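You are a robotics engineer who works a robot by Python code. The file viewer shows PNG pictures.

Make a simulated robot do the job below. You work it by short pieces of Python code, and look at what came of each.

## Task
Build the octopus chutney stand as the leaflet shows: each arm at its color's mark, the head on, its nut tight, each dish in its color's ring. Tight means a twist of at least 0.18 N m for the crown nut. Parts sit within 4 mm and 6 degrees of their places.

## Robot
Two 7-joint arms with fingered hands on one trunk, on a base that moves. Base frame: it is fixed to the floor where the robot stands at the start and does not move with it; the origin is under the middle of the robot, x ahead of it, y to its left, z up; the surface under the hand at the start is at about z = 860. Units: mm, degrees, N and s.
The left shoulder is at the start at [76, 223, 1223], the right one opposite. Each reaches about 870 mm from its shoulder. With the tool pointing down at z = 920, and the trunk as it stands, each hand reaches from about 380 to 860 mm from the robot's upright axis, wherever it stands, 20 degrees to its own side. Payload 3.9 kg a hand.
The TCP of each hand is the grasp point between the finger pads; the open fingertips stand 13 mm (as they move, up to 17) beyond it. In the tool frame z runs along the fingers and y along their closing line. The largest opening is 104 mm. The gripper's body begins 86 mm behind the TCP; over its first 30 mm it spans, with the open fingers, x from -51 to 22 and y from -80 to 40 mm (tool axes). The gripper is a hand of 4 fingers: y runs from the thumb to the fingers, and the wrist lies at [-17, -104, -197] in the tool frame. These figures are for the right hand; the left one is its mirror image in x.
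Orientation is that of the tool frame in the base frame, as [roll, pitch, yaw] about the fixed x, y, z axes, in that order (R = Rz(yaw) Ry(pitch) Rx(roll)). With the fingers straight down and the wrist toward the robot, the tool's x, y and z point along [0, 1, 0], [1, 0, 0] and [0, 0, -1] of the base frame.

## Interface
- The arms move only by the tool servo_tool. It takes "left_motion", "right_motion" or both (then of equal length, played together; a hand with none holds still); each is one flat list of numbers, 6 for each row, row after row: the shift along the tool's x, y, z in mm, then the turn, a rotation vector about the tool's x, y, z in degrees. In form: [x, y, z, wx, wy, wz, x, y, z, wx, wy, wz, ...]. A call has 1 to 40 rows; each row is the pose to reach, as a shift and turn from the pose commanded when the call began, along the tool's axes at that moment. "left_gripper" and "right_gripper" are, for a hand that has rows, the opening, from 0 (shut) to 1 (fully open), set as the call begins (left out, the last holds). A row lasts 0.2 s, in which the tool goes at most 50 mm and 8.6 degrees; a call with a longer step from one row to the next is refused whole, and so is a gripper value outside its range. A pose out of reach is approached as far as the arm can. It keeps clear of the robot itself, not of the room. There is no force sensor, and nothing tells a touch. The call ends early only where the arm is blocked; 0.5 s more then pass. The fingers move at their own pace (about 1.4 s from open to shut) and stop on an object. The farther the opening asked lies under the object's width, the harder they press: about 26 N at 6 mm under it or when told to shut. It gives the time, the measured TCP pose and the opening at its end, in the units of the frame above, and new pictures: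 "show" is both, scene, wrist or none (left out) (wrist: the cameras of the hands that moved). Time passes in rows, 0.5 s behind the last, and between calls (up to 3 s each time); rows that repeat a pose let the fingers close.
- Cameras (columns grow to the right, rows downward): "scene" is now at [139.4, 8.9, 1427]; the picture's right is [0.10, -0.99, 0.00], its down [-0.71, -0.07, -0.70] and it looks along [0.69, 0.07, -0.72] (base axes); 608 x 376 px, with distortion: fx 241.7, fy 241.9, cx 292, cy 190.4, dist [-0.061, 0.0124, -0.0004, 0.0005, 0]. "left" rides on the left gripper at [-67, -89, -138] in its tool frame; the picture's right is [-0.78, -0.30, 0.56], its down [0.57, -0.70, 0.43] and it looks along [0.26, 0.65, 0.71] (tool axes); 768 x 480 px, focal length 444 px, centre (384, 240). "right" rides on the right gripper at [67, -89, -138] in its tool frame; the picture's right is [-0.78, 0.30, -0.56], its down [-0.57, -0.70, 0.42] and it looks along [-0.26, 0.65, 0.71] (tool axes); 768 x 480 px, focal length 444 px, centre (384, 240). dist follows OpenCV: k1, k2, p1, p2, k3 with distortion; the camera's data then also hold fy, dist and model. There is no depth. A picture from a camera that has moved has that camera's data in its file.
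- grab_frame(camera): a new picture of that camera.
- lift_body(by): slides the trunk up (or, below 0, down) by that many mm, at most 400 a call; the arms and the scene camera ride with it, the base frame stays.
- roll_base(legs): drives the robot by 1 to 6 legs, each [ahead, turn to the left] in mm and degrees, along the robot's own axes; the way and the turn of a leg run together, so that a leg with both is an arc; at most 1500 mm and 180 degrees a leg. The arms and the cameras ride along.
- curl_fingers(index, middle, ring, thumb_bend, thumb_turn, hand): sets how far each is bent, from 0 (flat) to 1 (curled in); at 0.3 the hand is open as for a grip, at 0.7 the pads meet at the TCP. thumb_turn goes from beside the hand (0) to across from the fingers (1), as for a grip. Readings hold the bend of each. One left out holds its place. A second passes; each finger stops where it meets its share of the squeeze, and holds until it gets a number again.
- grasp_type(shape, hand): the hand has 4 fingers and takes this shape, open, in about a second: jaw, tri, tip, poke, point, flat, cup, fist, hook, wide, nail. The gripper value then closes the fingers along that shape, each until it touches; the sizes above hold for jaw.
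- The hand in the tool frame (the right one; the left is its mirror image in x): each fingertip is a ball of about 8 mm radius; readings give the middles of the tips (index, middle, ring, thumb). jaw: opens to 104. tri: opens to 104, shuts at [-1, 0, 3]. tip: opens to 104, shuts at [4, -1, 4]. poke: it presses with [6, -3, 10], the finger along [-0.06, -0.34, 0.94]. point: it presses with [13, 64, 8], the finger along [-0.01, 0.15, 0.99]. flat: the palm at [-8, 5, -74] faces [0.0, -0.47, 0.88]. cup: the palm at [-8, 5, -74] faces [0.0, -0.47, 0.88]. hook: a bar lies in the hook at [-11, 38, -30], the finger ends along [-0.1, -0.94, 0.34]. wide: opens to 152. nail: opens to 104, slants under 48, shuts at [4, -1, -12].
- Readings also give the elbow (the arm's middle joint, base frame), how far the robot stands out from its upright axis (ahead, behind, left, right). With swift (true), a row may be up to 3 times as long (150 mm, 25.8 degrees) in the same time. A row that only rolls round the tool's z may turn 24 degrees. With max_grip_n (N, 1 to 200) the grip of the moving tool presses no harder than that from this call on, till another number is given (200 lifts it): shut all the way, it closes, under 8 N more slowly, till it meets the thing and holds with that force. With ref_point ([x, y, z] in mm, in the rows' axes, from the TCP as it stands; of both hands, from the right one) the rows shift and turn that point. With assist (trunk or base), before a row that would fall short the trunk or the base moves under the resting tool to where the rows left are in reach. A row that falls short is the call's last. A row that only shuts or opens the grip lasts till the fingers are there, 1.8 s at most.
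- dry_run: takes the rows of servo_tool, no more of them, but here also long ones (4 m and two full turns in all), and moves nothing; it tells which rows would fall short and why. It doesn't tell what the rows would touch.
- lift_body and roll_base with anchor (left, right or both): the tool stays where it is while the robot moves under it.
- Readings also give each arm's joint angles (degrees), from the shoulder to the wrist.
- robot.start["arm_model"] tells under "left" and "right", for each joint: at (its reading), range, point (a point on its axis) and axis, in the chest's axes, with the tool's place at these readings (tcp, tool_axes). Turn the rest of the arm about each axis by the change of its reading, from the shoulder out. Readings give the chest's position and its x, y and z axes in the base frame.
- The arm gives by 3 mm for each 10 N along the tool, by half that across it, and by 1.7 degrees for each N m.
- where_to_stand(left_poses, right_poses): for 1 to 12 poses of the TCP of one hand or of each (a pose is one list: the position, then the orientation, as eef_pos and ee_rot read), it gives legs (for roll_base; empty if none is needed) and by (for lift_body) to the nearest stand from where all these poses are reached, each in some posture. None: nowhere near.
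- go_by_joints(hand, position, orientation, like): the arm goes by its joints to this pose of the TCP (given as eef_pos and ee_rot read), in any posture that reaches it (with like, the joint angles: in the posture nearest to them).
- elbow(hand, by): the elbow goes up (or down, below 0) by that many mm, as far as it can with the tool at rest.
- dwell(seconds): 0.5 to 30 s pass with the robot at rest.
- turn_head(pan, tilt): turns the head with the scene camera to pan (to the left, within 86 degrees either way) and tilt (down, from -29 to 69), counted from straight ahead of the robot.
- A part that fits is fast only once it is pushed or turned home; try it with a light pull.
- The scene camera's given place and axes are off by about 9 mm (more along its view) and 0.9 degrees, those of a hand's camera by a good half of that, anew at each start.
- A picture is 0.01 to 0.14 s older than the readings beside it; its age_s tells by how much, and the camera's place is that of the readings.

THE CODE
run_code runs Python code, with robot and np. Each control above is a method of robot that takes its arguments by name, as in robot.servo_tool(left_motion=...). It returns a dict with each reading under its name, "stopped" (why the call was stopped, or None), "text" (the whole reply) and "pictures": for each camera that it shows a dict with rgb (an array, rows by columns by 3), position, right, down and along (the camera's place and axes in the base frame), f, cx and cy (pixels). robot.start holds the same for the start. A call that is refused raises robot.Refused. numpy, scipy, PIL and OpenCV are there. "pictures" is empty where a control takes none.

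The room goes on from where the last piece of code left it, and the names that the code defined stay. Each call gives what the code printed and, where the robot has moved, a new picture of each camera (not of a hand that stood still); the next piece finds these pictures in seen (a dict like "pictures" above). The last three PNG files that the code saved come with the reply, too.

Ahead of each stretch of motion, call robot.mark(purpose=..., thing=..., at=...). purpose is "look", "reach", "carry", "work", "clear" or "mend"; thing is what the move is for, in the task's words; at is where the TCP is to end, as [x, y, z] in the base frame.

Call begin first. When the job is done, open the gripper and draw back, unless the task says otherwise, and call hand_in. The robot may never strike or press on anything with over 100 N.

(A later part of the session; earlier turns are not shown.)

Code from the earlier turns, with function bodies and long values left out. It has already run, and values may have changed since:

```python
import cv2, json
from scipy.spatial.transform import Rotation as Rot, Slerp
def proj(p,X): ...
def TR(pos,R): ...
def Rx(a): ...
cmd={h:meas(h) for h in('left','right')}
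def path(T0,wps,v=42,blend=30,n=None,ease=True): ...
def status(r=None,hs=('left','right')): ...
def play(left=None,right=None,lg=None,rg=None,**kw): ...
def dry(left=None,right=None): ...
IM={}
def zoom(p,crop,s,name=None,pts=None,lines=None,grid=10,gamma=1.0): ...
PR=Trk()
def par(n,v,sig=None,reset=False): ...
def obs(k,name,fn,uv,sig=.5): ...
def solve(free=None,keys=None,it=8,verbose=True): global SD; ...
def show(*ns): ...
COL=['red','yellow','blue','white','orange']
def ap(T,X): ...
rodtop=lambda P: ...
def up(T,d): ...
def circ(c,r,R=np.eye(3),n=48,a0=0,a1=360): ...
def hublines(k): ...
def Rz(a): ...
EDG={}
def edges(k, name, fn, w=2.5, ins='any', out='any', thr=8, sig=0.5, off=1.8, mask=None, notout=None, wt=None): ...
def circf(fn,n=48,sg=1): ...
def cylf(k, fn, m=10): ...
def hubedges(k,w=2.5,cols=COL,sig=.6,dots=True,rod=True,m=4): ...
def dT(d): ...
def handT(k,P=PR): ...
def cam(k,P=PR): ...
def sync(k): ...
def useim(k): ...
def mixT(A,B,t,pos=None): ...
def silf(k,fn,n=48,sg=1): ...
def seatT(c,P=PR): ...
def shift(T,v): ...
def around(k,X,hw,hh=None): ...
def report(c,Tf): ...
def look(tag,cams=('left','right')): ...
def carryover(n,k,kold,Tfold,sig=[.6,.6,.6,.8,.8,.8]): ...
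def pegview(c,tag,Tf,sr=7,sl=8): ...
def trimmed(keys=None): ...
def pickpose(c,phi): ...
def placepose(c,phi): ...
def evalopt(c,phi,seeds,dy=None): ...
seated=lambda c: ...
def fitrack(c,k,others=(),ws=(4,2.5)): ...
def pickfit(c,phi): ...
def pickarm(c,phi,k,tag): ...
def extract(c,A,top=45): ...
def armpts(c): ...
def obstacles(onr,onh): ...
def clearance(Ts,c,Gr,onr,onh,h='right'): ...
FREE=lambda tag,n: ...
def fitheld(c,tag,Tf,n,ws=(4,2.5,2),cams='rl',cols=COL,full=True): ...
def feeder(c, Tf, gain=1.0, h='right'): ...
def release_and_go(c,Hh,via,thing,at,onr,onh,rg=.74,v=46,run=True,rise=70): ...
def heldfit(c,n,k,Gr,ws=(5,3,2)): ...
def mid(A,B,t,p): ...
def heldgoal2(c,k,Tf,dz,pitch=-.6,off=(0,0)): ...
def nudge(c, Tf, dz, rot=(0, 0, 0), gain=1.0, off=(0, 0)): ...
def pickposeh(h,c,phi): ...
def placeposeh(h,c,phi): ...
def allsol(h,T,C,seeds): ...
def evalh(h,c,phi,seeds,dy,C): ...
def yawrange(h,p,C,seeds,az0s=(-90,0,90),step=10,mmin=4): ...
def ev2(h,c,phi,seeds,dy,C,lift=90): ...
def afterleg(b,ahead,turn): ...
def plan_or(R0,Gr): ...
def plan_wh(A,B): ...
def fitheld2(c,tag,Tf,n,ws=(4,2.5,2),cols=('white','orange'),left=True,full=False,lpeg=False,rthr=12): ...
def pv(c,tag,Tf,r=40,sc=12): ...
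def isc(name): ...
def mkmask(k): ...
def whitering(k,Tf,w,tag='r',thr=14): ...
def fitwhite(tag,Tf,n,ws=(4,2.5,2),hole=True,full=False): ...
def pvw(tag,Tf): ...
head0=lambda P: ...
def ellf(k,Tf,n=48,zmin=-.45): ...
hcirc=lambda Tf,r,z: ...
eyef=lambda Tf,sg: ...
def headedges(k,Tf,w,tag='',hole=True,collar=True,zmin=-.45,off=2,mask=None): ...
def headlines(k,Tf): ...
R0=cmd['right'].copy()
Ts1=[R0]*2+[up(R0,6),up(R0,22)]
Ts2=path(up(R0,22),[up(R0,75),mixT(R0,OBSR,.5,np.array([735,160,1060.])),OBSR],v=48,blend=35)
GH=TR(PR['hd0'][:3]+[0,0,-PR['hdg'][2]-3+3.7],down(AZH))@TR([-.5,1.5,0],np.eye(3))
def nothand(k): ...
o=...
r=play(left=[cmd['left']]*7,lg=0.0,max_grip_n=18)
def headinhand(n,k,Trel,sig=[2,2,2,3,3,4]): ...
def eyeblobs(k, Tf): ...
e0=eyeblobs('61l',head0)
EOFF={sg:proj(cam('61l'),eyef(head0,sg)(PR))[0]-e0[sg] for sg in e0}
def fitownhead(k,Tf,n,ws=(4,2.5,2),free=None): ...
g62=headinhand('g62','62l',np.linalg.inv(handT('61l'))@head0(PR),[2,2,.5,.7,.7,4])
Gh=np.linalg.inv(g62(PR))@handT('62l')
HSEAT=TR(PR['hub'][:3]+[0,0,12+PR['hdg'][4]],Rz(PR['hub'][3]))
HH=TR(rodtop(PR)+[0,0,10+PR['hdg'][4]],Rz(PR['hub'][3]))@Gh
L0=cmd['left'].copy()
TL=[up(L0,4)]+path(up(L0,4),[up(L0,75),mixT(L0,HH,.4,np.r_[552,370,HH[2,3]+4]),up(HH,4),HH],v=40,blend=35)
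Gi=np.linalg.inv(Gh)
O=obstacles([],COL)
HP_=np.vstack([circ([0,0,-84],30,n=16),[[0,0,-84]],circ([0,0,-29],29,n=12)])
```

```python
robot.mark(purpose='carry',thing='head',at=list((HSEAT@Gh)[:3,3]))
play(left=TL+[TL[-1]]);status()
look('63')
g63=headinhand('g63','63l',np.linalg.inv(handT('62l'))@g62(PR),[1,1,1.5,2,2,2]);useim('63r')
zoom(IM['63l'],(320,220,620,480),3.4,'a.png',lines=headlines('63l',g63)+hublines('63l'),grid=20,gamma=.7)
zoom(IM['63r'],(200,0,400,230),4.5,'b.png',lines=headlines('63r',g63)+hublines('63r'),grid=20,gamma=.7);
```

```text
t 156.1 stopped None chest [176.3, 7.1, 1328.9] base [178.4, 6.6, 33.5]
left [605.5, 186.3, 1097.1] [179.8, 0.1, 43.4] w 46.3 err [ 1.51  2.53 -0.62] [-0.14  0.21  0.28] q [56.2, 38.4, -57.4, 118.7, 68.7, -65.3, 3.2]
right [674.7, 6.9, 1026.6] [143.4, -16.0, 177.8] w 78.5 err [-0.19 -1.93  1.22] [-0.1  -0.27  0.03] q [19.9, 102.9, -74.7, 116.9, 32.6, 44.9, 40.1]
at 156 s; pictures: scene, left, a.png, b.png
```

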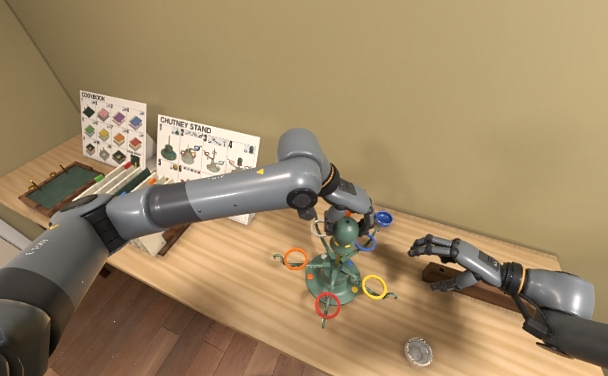

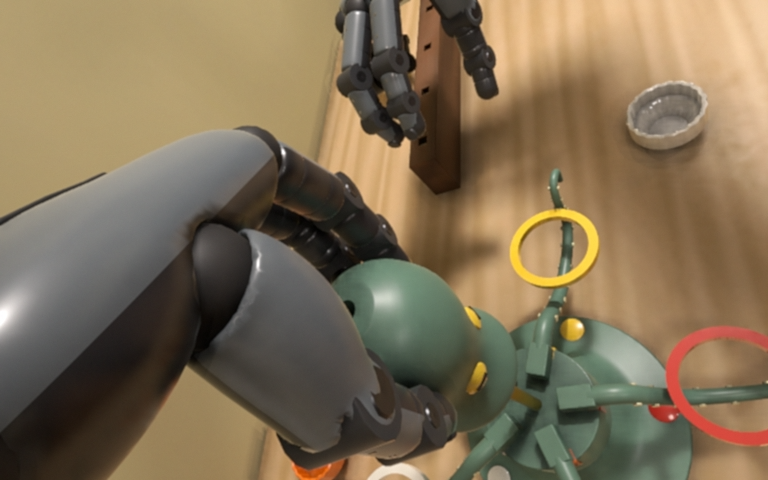

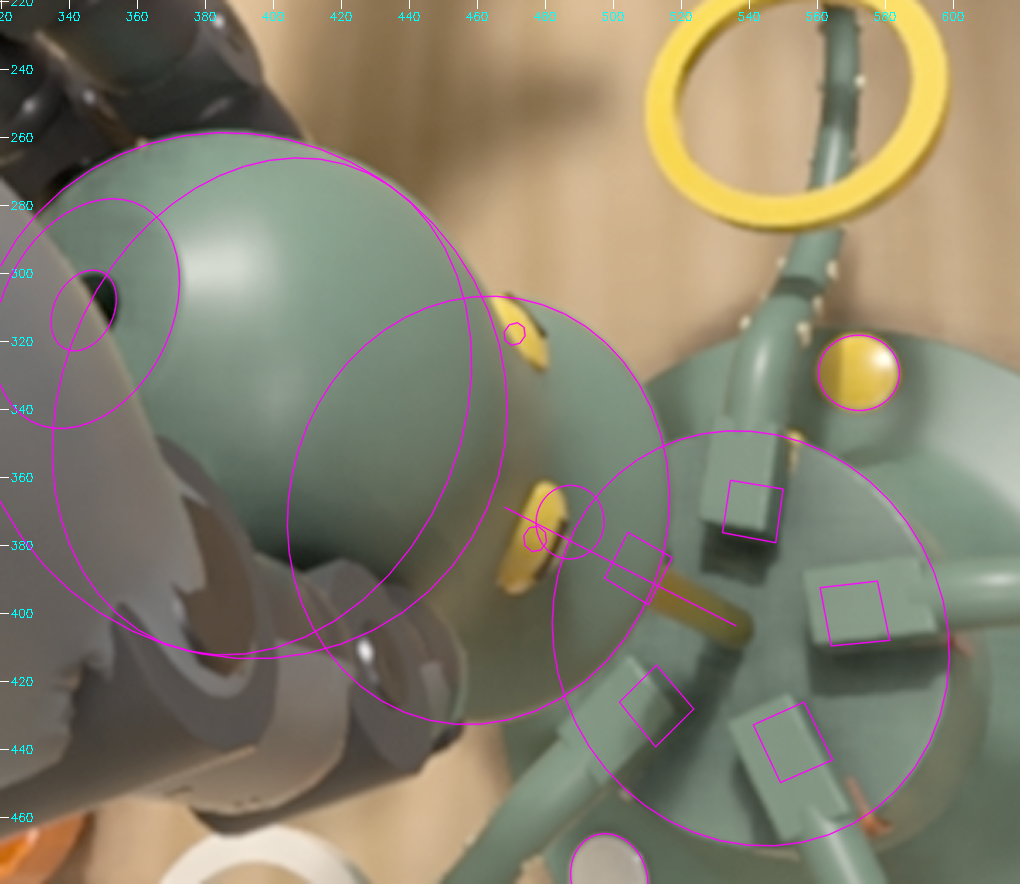

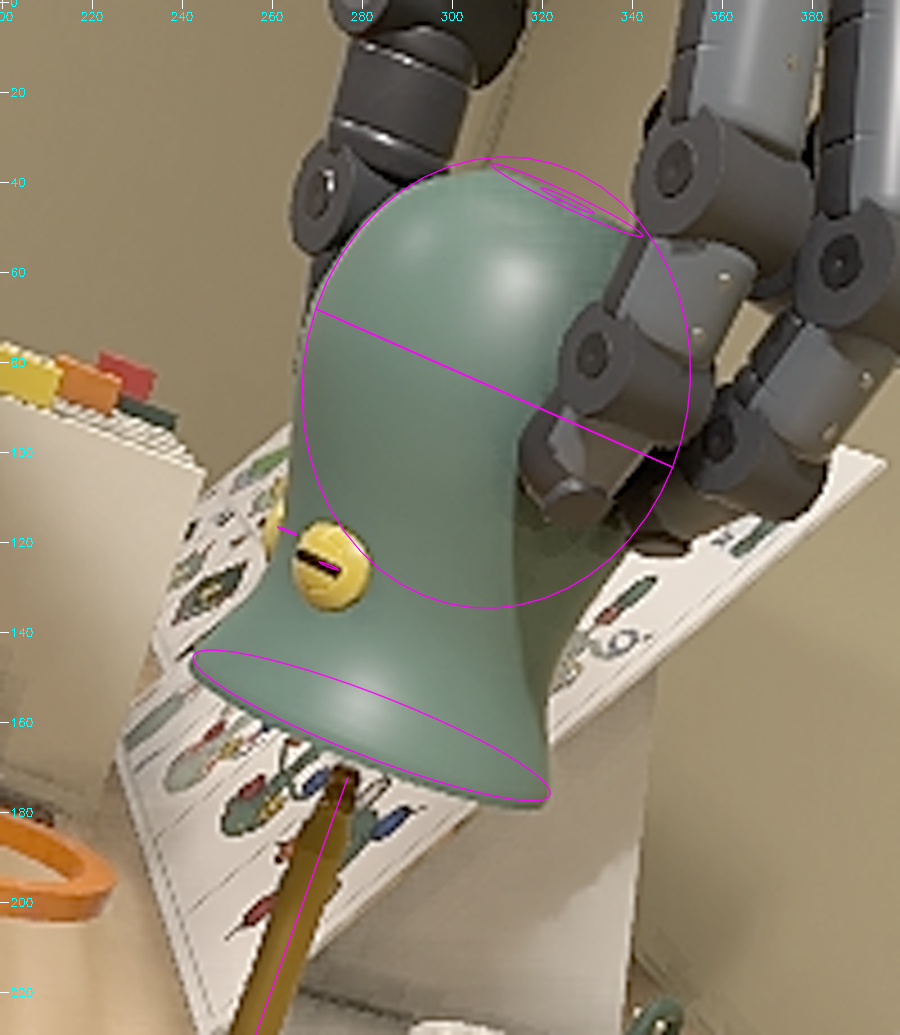

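```python
def capf(k,Tf,lo,hi):
    # the ellipsoid's outline between two heights only
    f=ellf(k,Tf,n=96,zmin=-2);X=f(PR)[0];z=(ap(np.linalg.inv(Tf(PR)),X)[:,2]+PR['hdg'][2])/PR['hdg'][1];keep=(z>lo)&(z<hi)
    return lambda P:tuple(a[keep] for a in f(P))
def rodedges(k,w,z0=15,z1=88):
    return edges(k,'rodside',cylf(k,lambda P:(P['hub'][:3]+[0,0,z0],P['hub'][:3]+[0,0,z1],P['rodr'][0]),m=14),w,ins='peg' if k[-1]=='r' else 'brass',notout='peg' if k[-1]=='r' else 'brass',sig=.5)
def fithead(tag,Tf,n,ws=(4,2.5,2),z1=88,full=False):
    kl,kr=tag+'l',tag+'r'
    for w in ws:
        o=[edges(kl,'hell',ellf(kl,Tf,zmin=-.1),w,ins='green',notout='green',sig=.7,off=2,mask=nothand(kl)),
           edges(kl,'hcol',circf(hcirc(Tf,lambda P:P['hdg'][3],lambda P:-P['hdg'][4]),72),w,ins='green',sig=.7,off=2,thr=10,mask=lambda e,X:e[:,0]>478),
           edges(kr,'hell',capf(kr,Tf,0,.8),w,ins='green',notout='green',sig=.7,off=2,mask=lambda e,X:ap(np.linalg.inv(Tf(PR)),X)[:,0]>0),
           edges(kr,'hcol',silf(kr,lambda P:(ap(Tf(P),[0,0,-P['hdg'][4]])[0],P['hdg'][3],Tf(P)[:3,:3]@Rx(180),0),72),w,ins='green',notout='green',sig=.7,off=2)]
        for sg,uv in eyeblobs(kl,Tf).items():obs(kl,'eye%d'%sg,eyef(Tf,sg),uv+EOFF[sg],.6)
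        o.append(hubedges(kl,w,cols=[],dots=True,rod=False));o.append(rodedges(kl,w,2,25))
        o.append(hubedges(kr,w,cols=[],dots=True,rod=False));o.append(rodedges(kr,w,15,z1))
        solve(free=FREE(tag,n),it=3,verbose=False)
    if full:solve(it=2)
    print(o,PR[n],SD[n]);return rephead(Tf)
def rephead(Tf):
    T=Tf(PR);b=ap(T,[0,0,-PR['hdg'][4]])[0];print('bottom-rod',(b-rodtop(PR)).round(2),'top-rod',(T[:3,3]-rodtop(PR)).round(2),'rot',np.degrees(Rot.from_matrix(T[:3,:3]@Rz(-PR['hub'][3])).as_rotvec()).round(2));return T
T=fithead('63',g63,'g63',full=True)
def hv(tag,Tf):
    E=lambda k:np.vstack([v for (kk,nm),v in EDG.items() if kk==k])
    zoom(IM[tag+'l'],(320,220,620,480),3.4,'a.png',lines=headlines(tag+'l',Tf)+hublines(tag+'l')[5:],pts=E(tag+'l'),grid=20,gamma=.7)
    zoom(IM[tag+'r'],around(tag+'r',Tf(PR)[:3,3]-[0,0,60],105),4.5,'b.png',lines=headlines(tag+'r',Tf)+hublines(tag+'r')[5:],pts=E(tag+'r'),grid=20,gamma=.7)
hv('63',g63);show('hdg','hub','e_63l','e_63r')
```

```text
worst [(('x', 'block_on_rack'), 2.6), (('49r', 'k_peg'), 1.8), (('48r', 'kring0orange'), 1.7), (('56r', 'holewhite'), 1.6), (('57r', 'holewhite'), 1.5), (('6l', 'f_tube'), 1.4), (('22r', 'kring0red'), 1.4), (('39l', 'k_blk'), 1.4)]
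[5, 15, 11, 9, [26, 3, 6, 0, 0, 0], 0, [30, 9, 2, 8, 0, 0], 25] [ 0.11  0.11  0.24 -0.65 -0.21  0.85] [0.32 0.33 0.54 0.26 0.22 0.59]
bottom-rod [ 1.07  1.32 10.67] top-rod [ 2.12  0.82 94.44] rot [0.35 0.71 0.95]
hdg [28.74 33.54 29.52 29.6  83.78  4.23 12.  ] +- [0.12 0.75 0.54 0.11 0.31 0.06 2.  ]
hub [602.89 186.49 929.56 201.56] +- [0.16 0.18 0.2  0.05]
e_63l [-0.01  0.21 -0.39  0.04 -0.04  0.02] +- [0.34 0.35 0.48 0.09 0.09 0.11]
e_63r [ 0.02  0.64 -0.13 -0.02 -0.04  0.01] +- [0.35 0.41 0.52 0.09 0.08 0.09]
at 156 s; pictures: a.png, b.png
```

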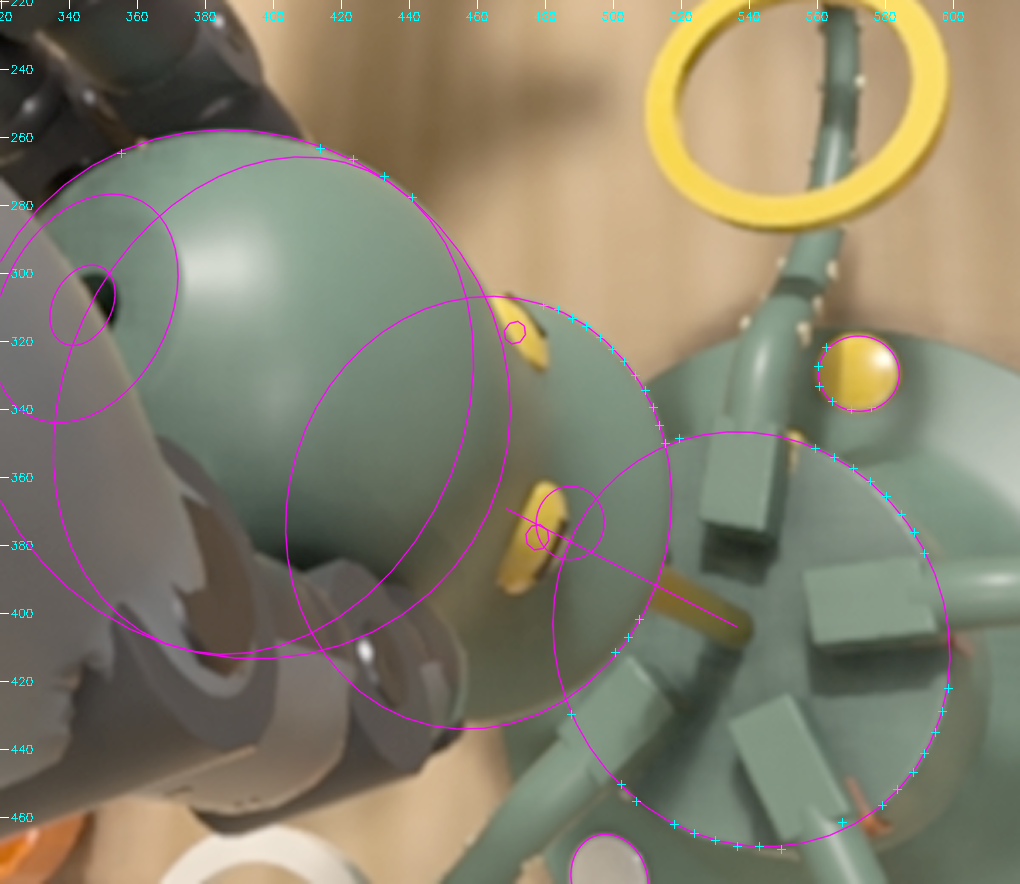

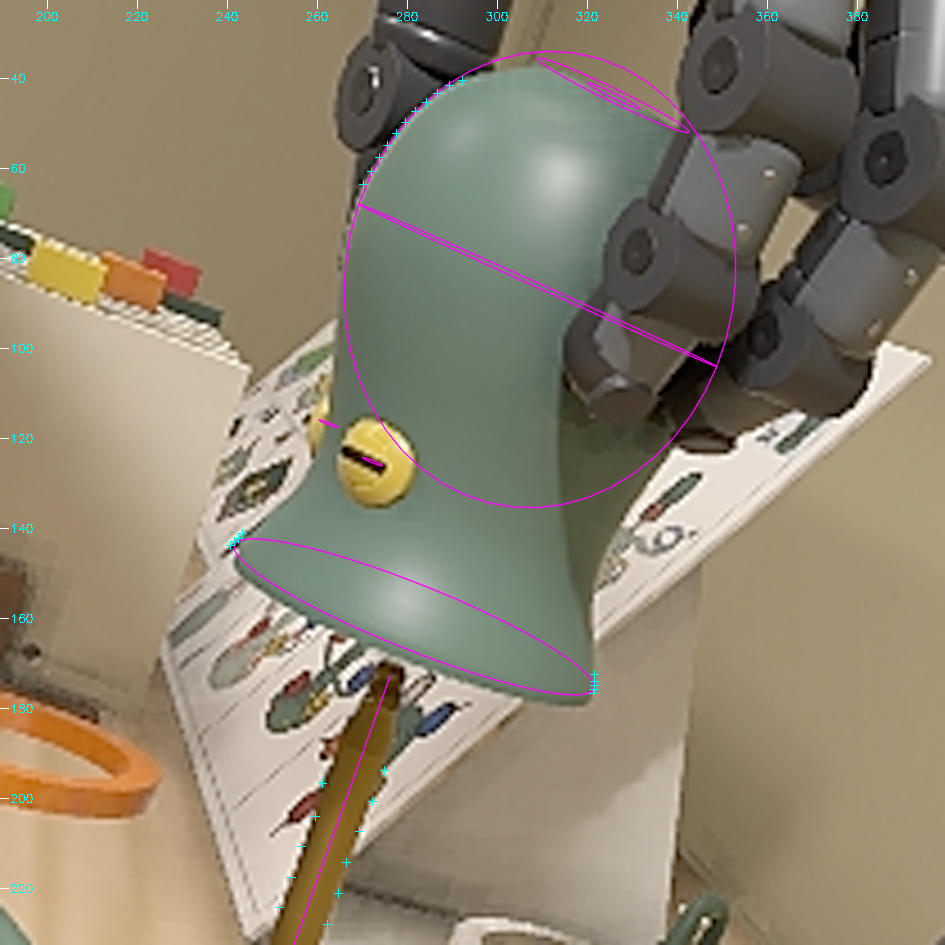

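```python
par('hdr',[.8],[.5],reset=True)   # the rim's lower edge lies this far under its widest circle
def halfc(k,Tf,r,z,near=True,n=72,lim=.25):
    f=circf(hcirc(Tf,r,z),n);X=f(PR)[0];c0=hcirc(Tf,r,z)(PR)[0];d=cam(k)['position']-c0;d[2]=0;d/=np.linalg.norm(d)
    keep=((X-c0)@d/r(PR))*(1 if near else -1)>lim
    return lambda P:tuple(a[keep] for a in f(P))
def fithead(tag,Tf,n,ws=(4,2.5,2),z1=88,full=False,rim=True):
    kl,kr=tag+'l',tag+'r'
    for w in ws:
        o=[edges(kl,'hell',ellf(kl,Tf,zmin=-.1),w,ins='green',notout='green',sig=.7,off=2,mask=nothand(kl)),
           edges(kl,'hcol',circf(hcirc(Tf,lambda P:P['hdg'][3],lambda P:-P['hdg'][4]),72),w,ins='green',sig=.7,off=2,thr=10,mask=lambda e,X:e[:,0]>478),
           edges(kr,'hell',capf(kr,Tf,0,.88),w,ins='green',notout='green',sig=.7,off=2,mask=lambda e,X:ap(np.linalg.inv(Tf(PR)),X)[:,0]>0),
           edges(kr,'hcol',halfc(kr,Tf,lambda P:P['hdg'][3],lambda P:-P['hdg'][4]-P['hdr'][0],lim=-.15),w,ins='green',notout='green',sig=.7,off=2)]
        for sg,uv in eyeblobs(kl,Tf).items():obs(kl,'eye%d'%sg,eyef(Tf,sg),uv+EOFF[sg],.6)
        o.append(hubedges(kl,w,cols=[],dots=True,rod=False))
        o.append(hubedges(kr,w,cols=[],dots=True,rod=False))
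        if z1>25:o.append(rodedges(kr,w,15,z1))
        solve(free=FREE(tag,n),it=3,verbose=False)
    if full:solve(it=2)
    print(o,PR[n],SD[n]);return rephead(Tf)
T=fithead('63',g63,'g63',full=True);hv('63',g63);show('hdg','hdr','hub','e_63l','e_63r')
zoom(IM['63r'],(255,155,300,200),20,'c.png',lines=hublines('63r')[5:],grid=10,gamma=.7);
```

```text
worst [(('x', 'block_on_rack'), 2.7), (('49r', 'k_peg'), 1.8), (('48r', 'kring0orange'), 1.7), (('56r', 'holewhite'), 1.6), (('57r', 'holewhite'), 1.5), (('6l', 'f_tube'), 1.4), (('22r', 'kring0red'), 1.4), (('39l', 'k_blk'), 1.4)]
[6, 15, 13, 36, [26, 3, 6, 0, 0, 0], [31, 9, 2, 8, 0, 0], 25] [ 0.34  0.09 -0.28 -0.14  0.35  0.78] [0.31 0.32 0.52 0.24 0.22 0.59]
bottom-rod [1.54 0.98 9.22] top-rod [ 1.49  0.84 93.4 ] rot [ 0.09 -0.04  0.89]
hdg [28.72 33.06 29.2  29.49 84.18  4.23 12.  ] +- [0.12 0.72 0.52 0.11 0.31 0.06 2.  ]
hdr [0.38] +- [0.34]
hub [602.9  186.5  929.6  201.56] +- [0.16 0.18 0.2  0.05]
e_63l [-0.03  0.2   0.12  0.02 -0.    0.02] +- [0.33 0.35 0.47 0.09 0.09 0.11]
e_63r [-0.01  0.61 -0.42 -0.02 -0.02  0.02] +- [0.35 0.4  0.51 0.09 0.08 0.09]
at 156 s; pictures: a.png, b.png, c.png
```

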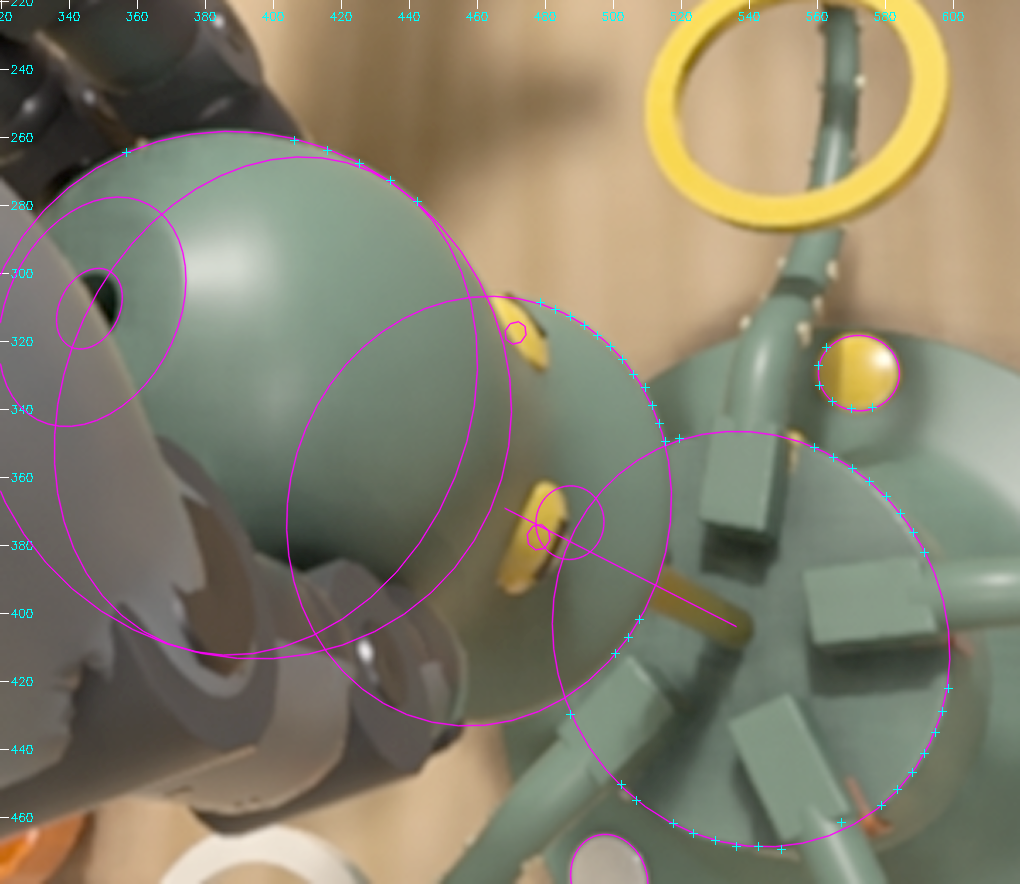

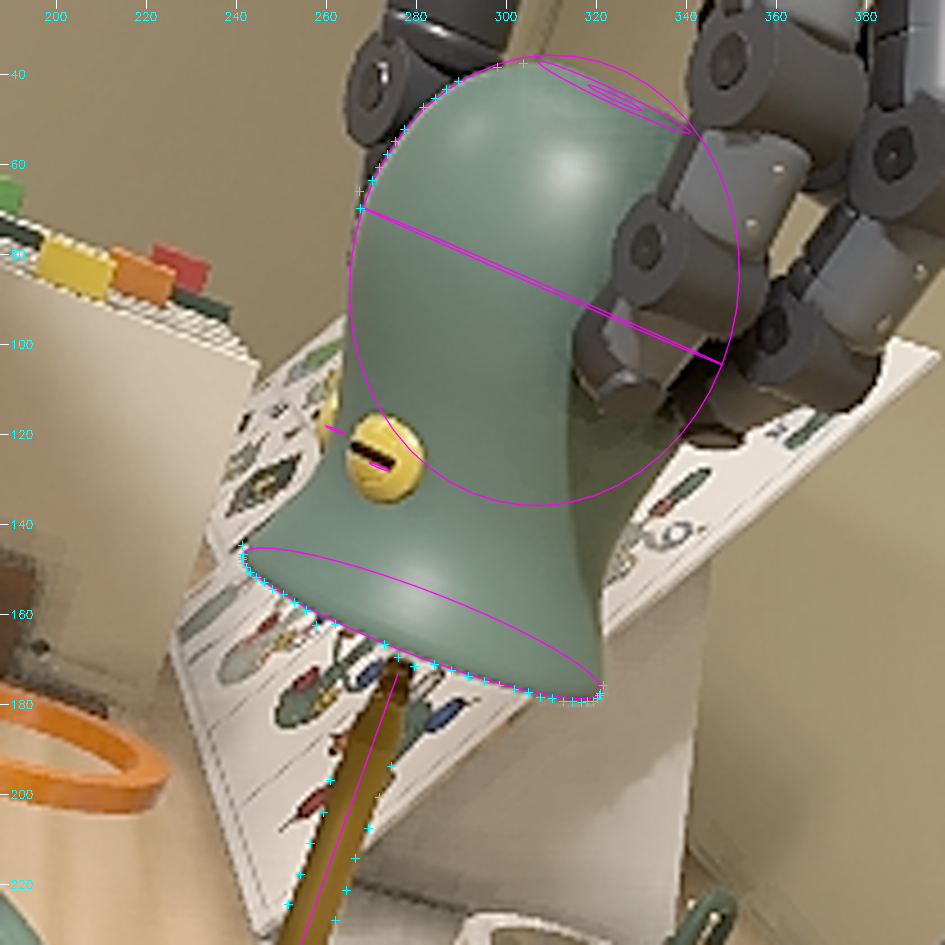

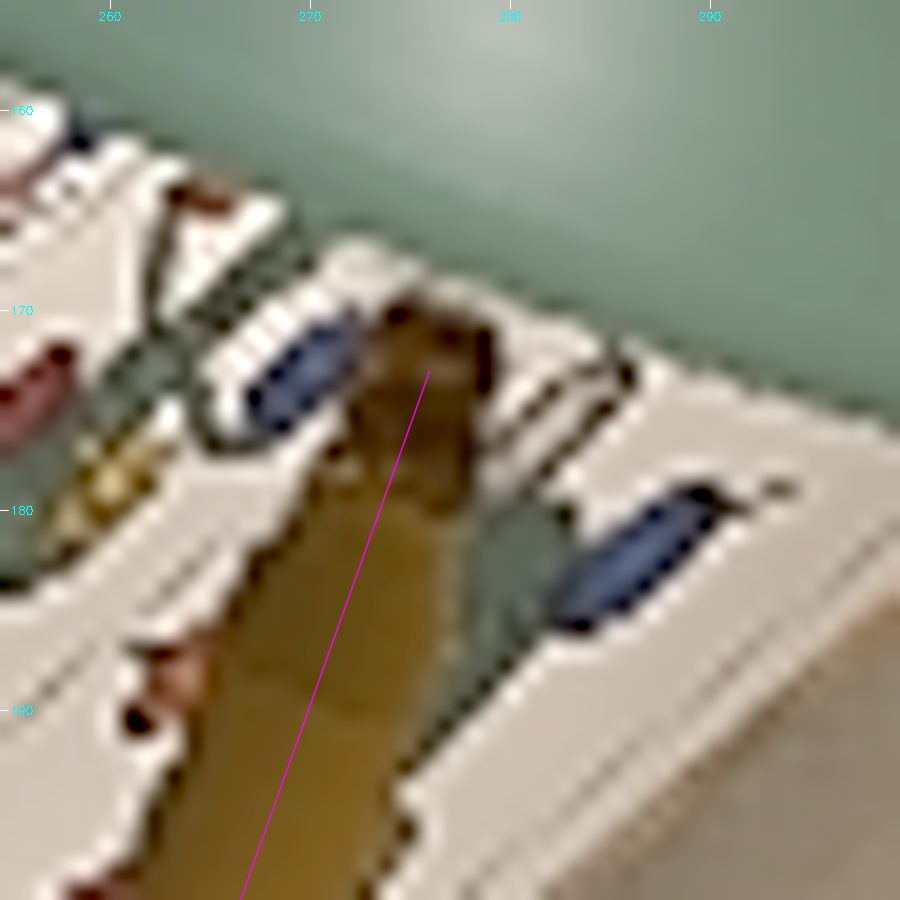

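```python
T0=cmd['left'].copy();G=shift(T0,[-1.45,-.95,0])
play(left=[up(G,-2),up(G,-5),up(G,-8),up(G,-12),up(G,-18)])
look('64')
g64=headinhand('g64','64l',np.linalg.inv(handT('63l'))@g63(PR),[.6,.6,1,1,1,1]);useim('64r')
T=fithead('64',g64,'g64',z1=75);hv('64',g64);status(hs=['left'])
```

```text
[5, 18, 17, 38, [24, 0, 4, 0, 0, 0], [31, 9, 2, 7, 0, 0], 27] [-0.14  0.07 -0.17 -0.03 -0.25  0.02] [0.19 0.22 0.38 0.22 0.19 0.46]
bottom-rod [ 0.34  0.32 -9.5 ] top-rod [ 0.6   0.33 74.68] rot [-0.    0.18  0.94]
t 157.6 stopped None chest [176.5, 6.9, 1328.9] base [178.4, 6.6, 33.5]
left [603.4, 184.7, 1078.9] [179.7, 0.1, 43.4] w 46.3 err [ 0.86  1.88 -0.82] [-0.21  0.15  0.28] q [54.6, 38.2, -58.9, 118.3, 66.7, -63.7, 2.6]
at 158 s; pictures: scene, left, a.png, b.png
```

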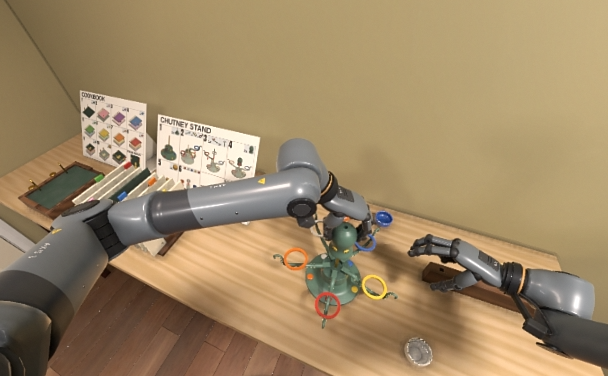

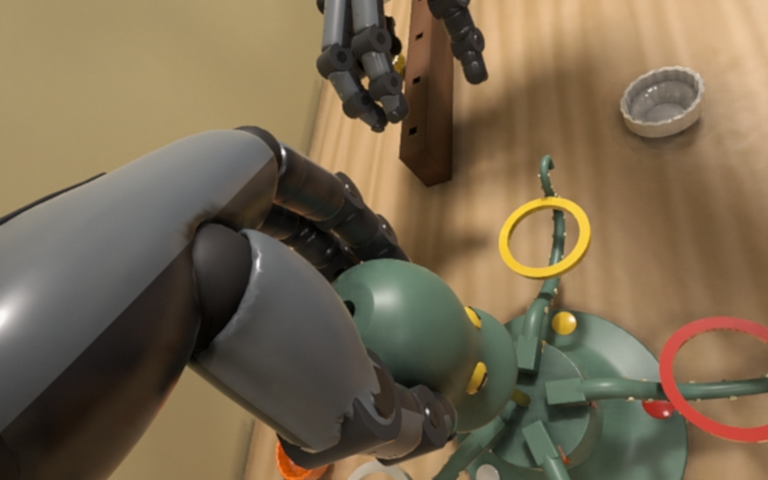

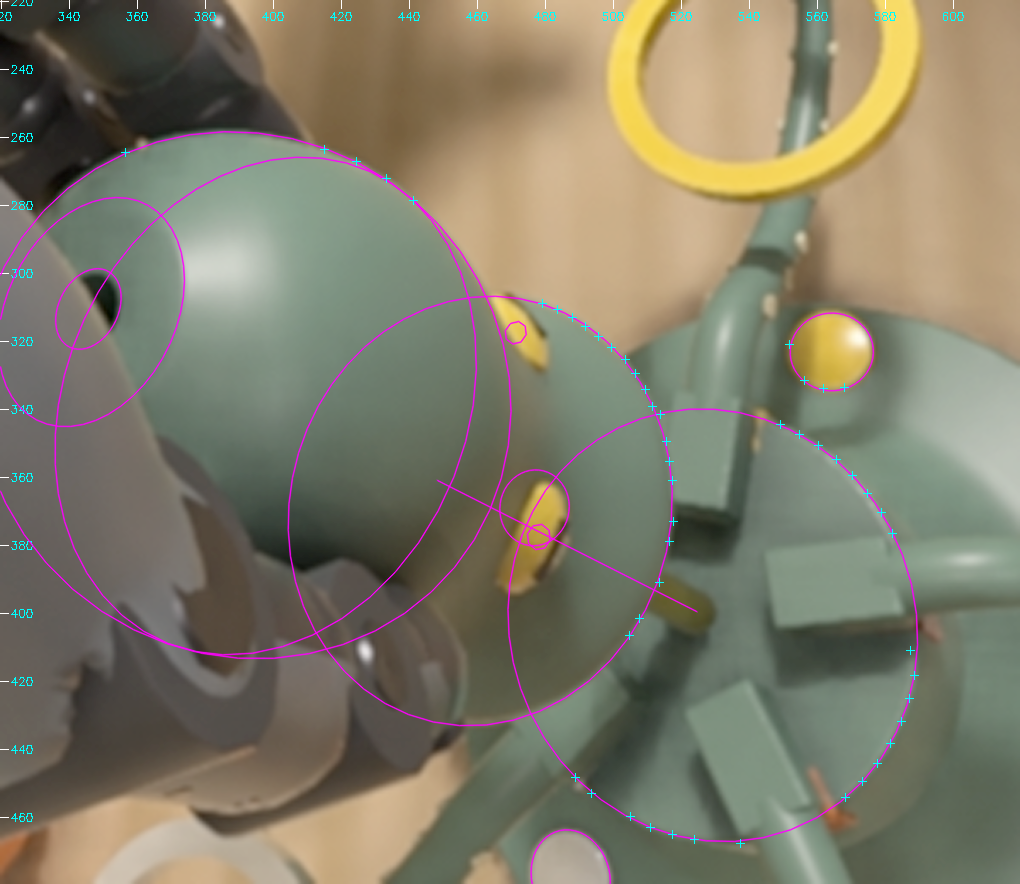

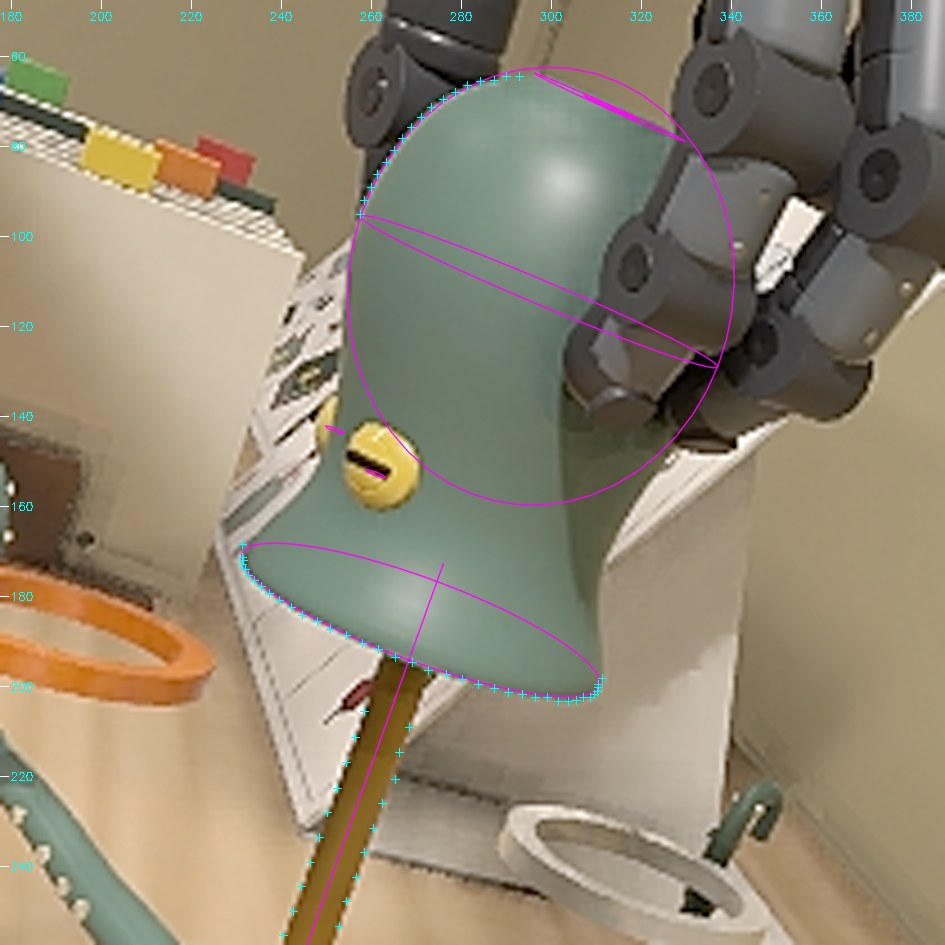

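```python
T0=cmd['left'].copy();G=shift(T0,[-.45,-.3,0])
play(left=[up(G,-z) for z in(3,7,13,21,30,39,46,50)])
look('65')
g65=headinhand('g65','65l',np.linalg.inv(handT('64l'))@g64(PR),[.6,.6,1,1,1,1]);useim('65r')
T=fithead('65',g65,'g65',z1=26);hv('65',g65);status(hs=['left'])
```

```text
[8, 12, 16, 39, [19, 2, 5, 0, 0, 0], [29, 8, 2, 7, 0, 0], 17] [ 0.09 -0.39  0.3   0.36 -0.03 -0.36] [0.19 0.21 0.34 0.21 0.19 0.46]
bottom-rod [  0.23  -0.47 -59.48] top-rod [ 0.25  0.03 24.7 ] rot [-0.34  0.01  0.59]
t 159.5 stopped None chest [176.3, 6.8, 1328.9] base [178.4, 6.6, 33.5]
left [603.1, 184.9, 1028.1] [179.7, 0.1, 43.4] w 45.7 err [ 1.01  2.38 -1.62] [-0.21  0.15  0.28] q [50.8, 36.9, -62.9, 115.2, 62.1, -59.5, 0.4]
at 159 s; pictures: scene, left, a.png, b.png
```

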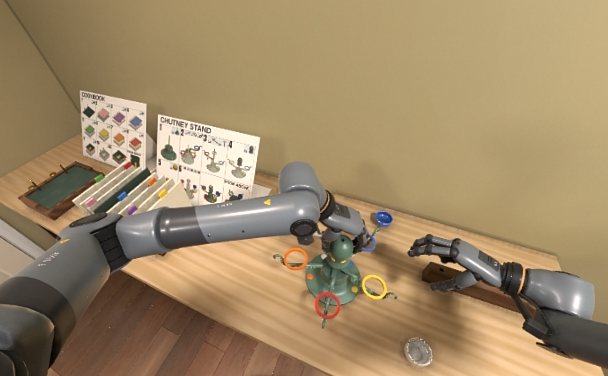

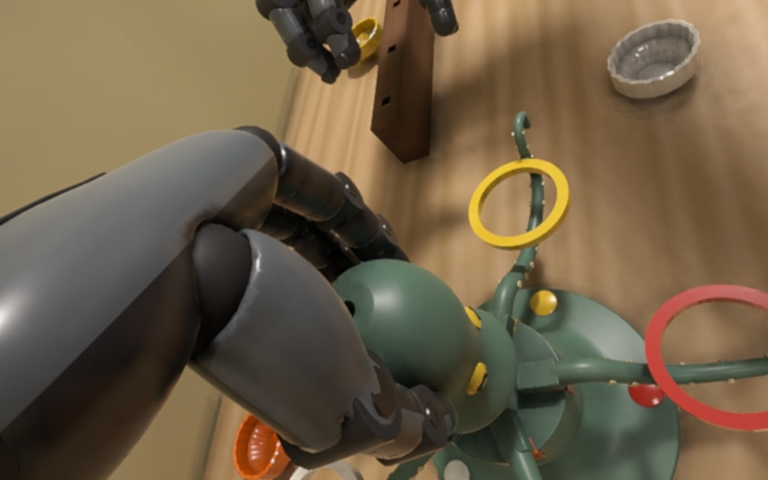

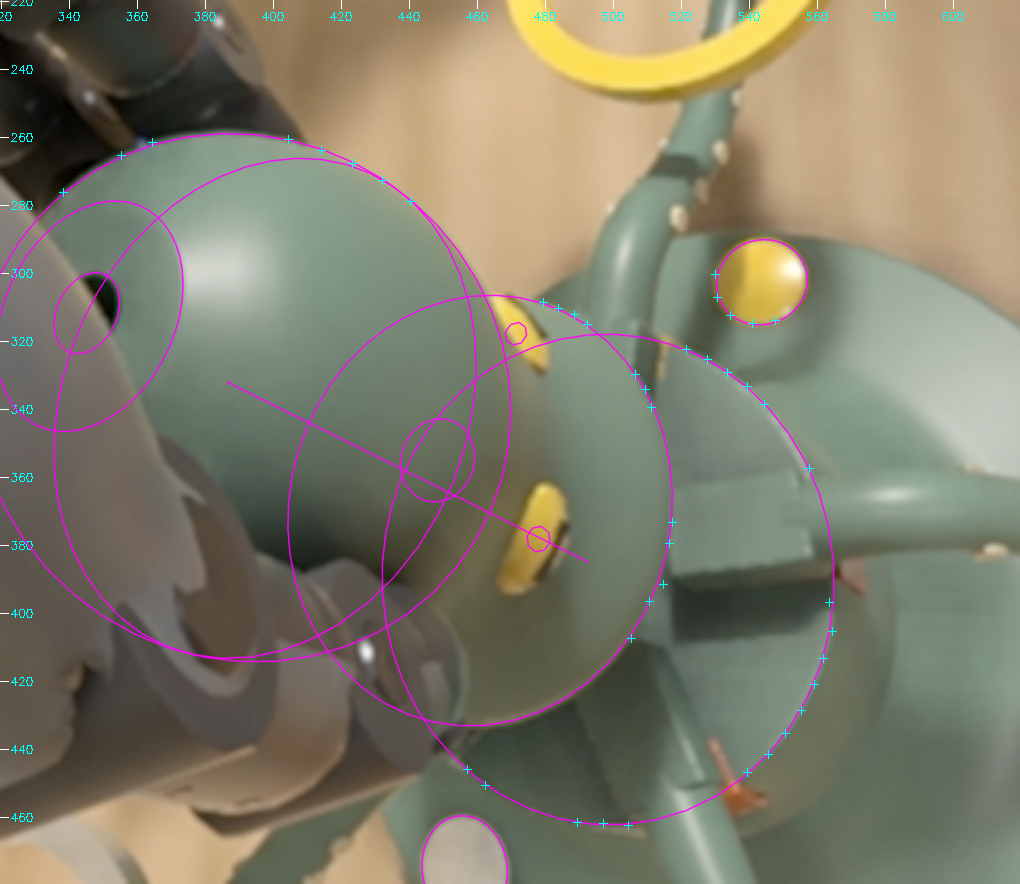

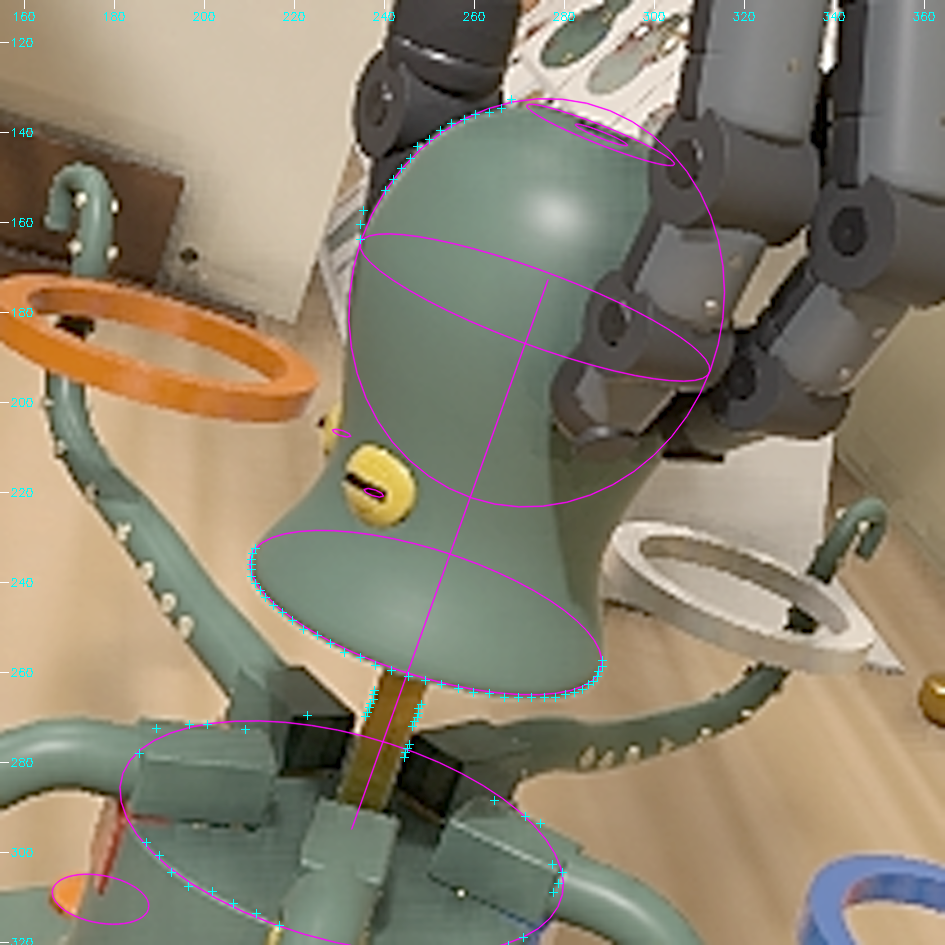

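```python
T0=cmd['left'].copy();G=shift(T0,[-.2,.1,0])
play(left=[up(G,-z) for z in(4,10,16,21,24.5,27)])
look('66')
g66=headinhand('g66','66l',np.linalg.inv(handT('65l'))@g65(PR),[.6,.6,1.5,1,1,1]);useim('66r')
T=fithead('66',g66,'g66',z1=0);hv('66',g66);status(hs=['left'])
```

```text
[7, 19, 15, 12, [18, 2, 3, 0, 0, 0], [26, 8, 2, 7, 0, 0]] [-0.01 -0.17 -0.07 -0.15  0.15  0.58] [0.2  0.21 0.37 0.21 0.2  0.45]
bottom-rod [  0.28  -0.09 -85.1 ] top-rod [ 0.18  0.13 -0.92] rot [-0.14 -0.07  1.17]
t 160.9 stopped None chest [176.3, 6.7, 1328.9] base [178.4, 6.6, 33.5]
left [604.7, 184.8, 1002.4] [179.7, 0.1, 43.4] w 45.7 err [ 2.81  2.18 -0.32] [-0.21  0.15  0.28] q [48.9, 36.0, -64.7, 113.2, 59.9, -57.2, -0.9]
at 161 s; pictures: scene, left, a.png, b.png
```

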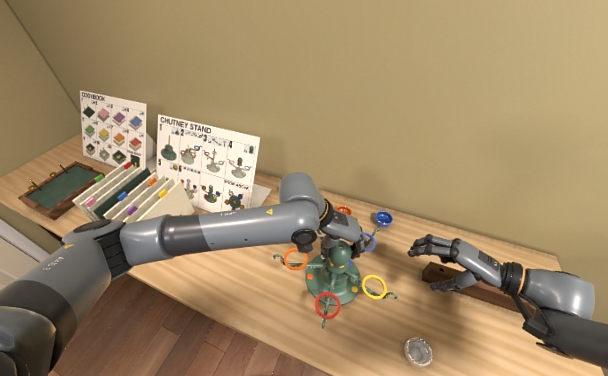

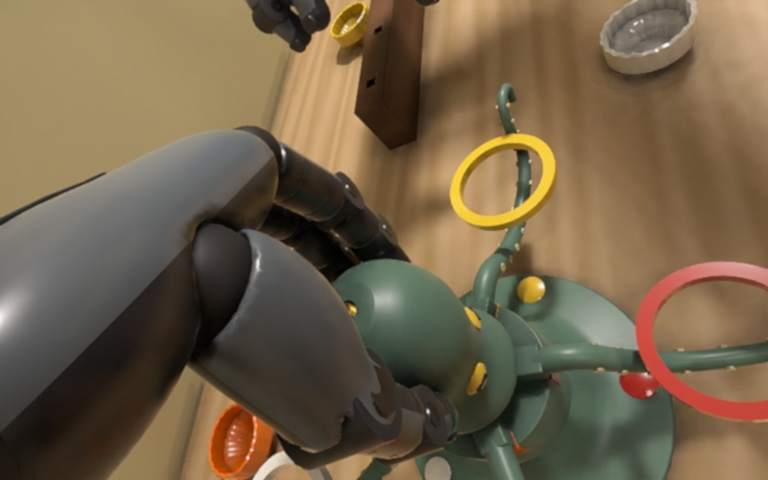

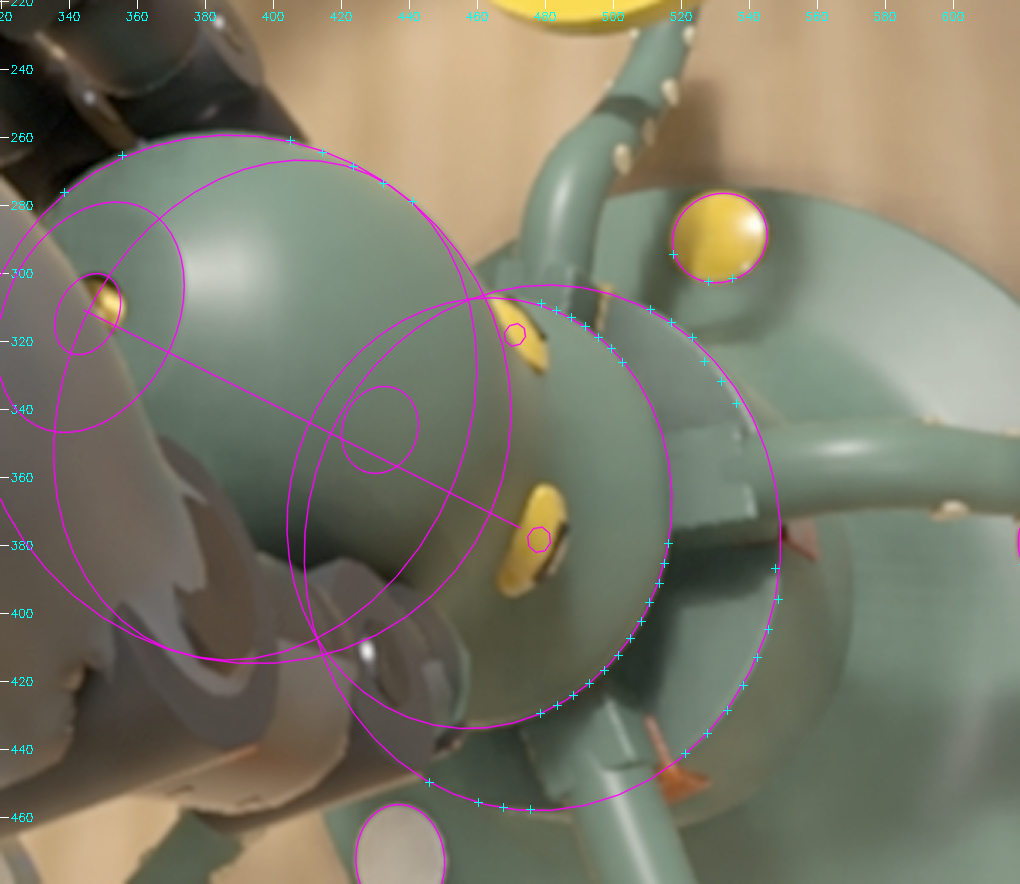

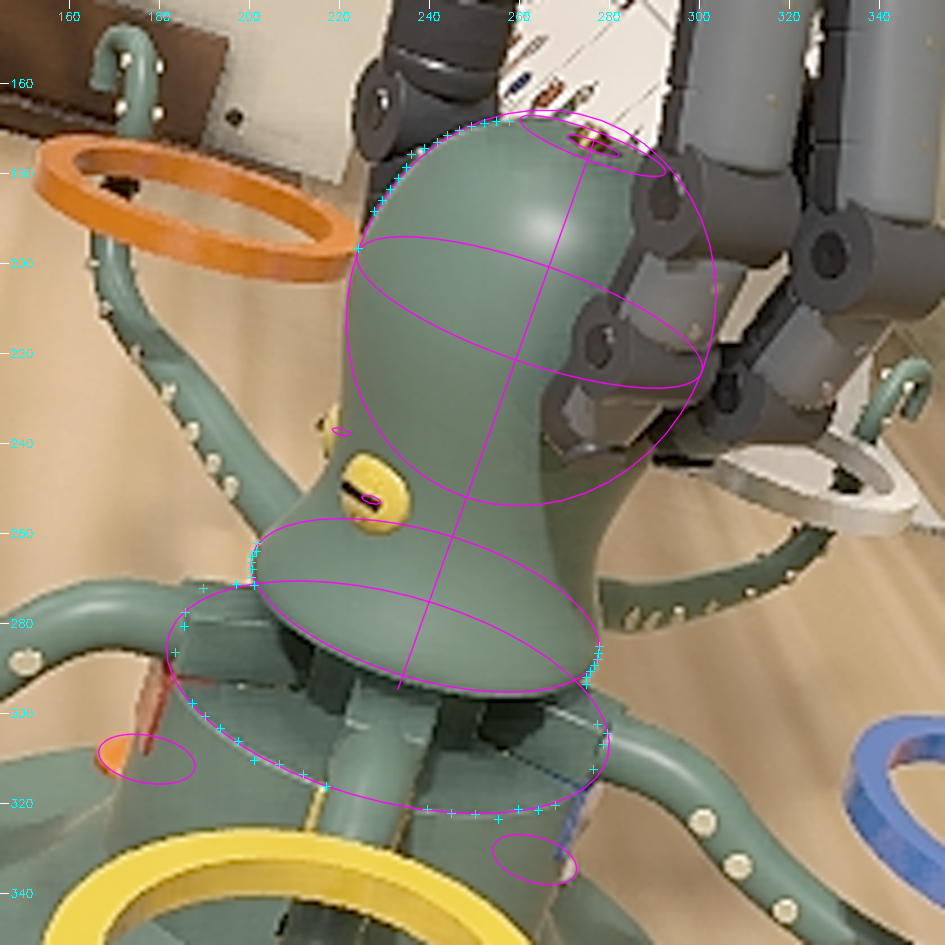

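```python
T0=cmd['left'].copy()
play(left=[up(T0,-z) for z in(3,5.5,7.5)])
look('67')
g67=headinhand('g67','67l',np.linalg.inv(handT('66l'))@g66(PR),[.6,.6,1.5,1,1,1]);useim('67r')
T=fithead('67',g67,'g67',z1=0);status(hs=['left'])
zoom(IM['67r'],(170,150,320,330),6,'a.png',grid=20,gamma=.7);
zoom(IM['61r'],(340,245,392,290),20,'b.png',grid=10,gamma=.7);
zoom(IM['60l'],(215,425,275,480),16,'c.png',grid=10,gamma=.7);
```

```text
[6, 19, 14, 8, [17, 3, 3, 0, 0, 0], [26, 9, 2, 8, 0, 0]] [-0.19  0.18 -0.3  -0.21  0.13  0.43] [0.2  0.22 0.43 0.23 0.21 0.46]
bottom-rod [  0.26  -0.48 -89.39] top-rod [-0.15 -0.71 -5.21] rot [ 0.16 -0.28  1.51]
t 161.8 stopped None chest [175.9, 6.3, 1329.0] base [178.4, 6.6, 33.5]
left [602.9, 183.2, 999.5] [179.6, -0.1, 43.3] w 45.6 err [1.01 0.58 4.28] [-0.15 -0.07  0.18] q [48.5, 35.9, -65.1, 112.8, 59.5, -56.7, -1.2]
at 162 s; pictures: scene, left, a.png, b.png, c.png
```

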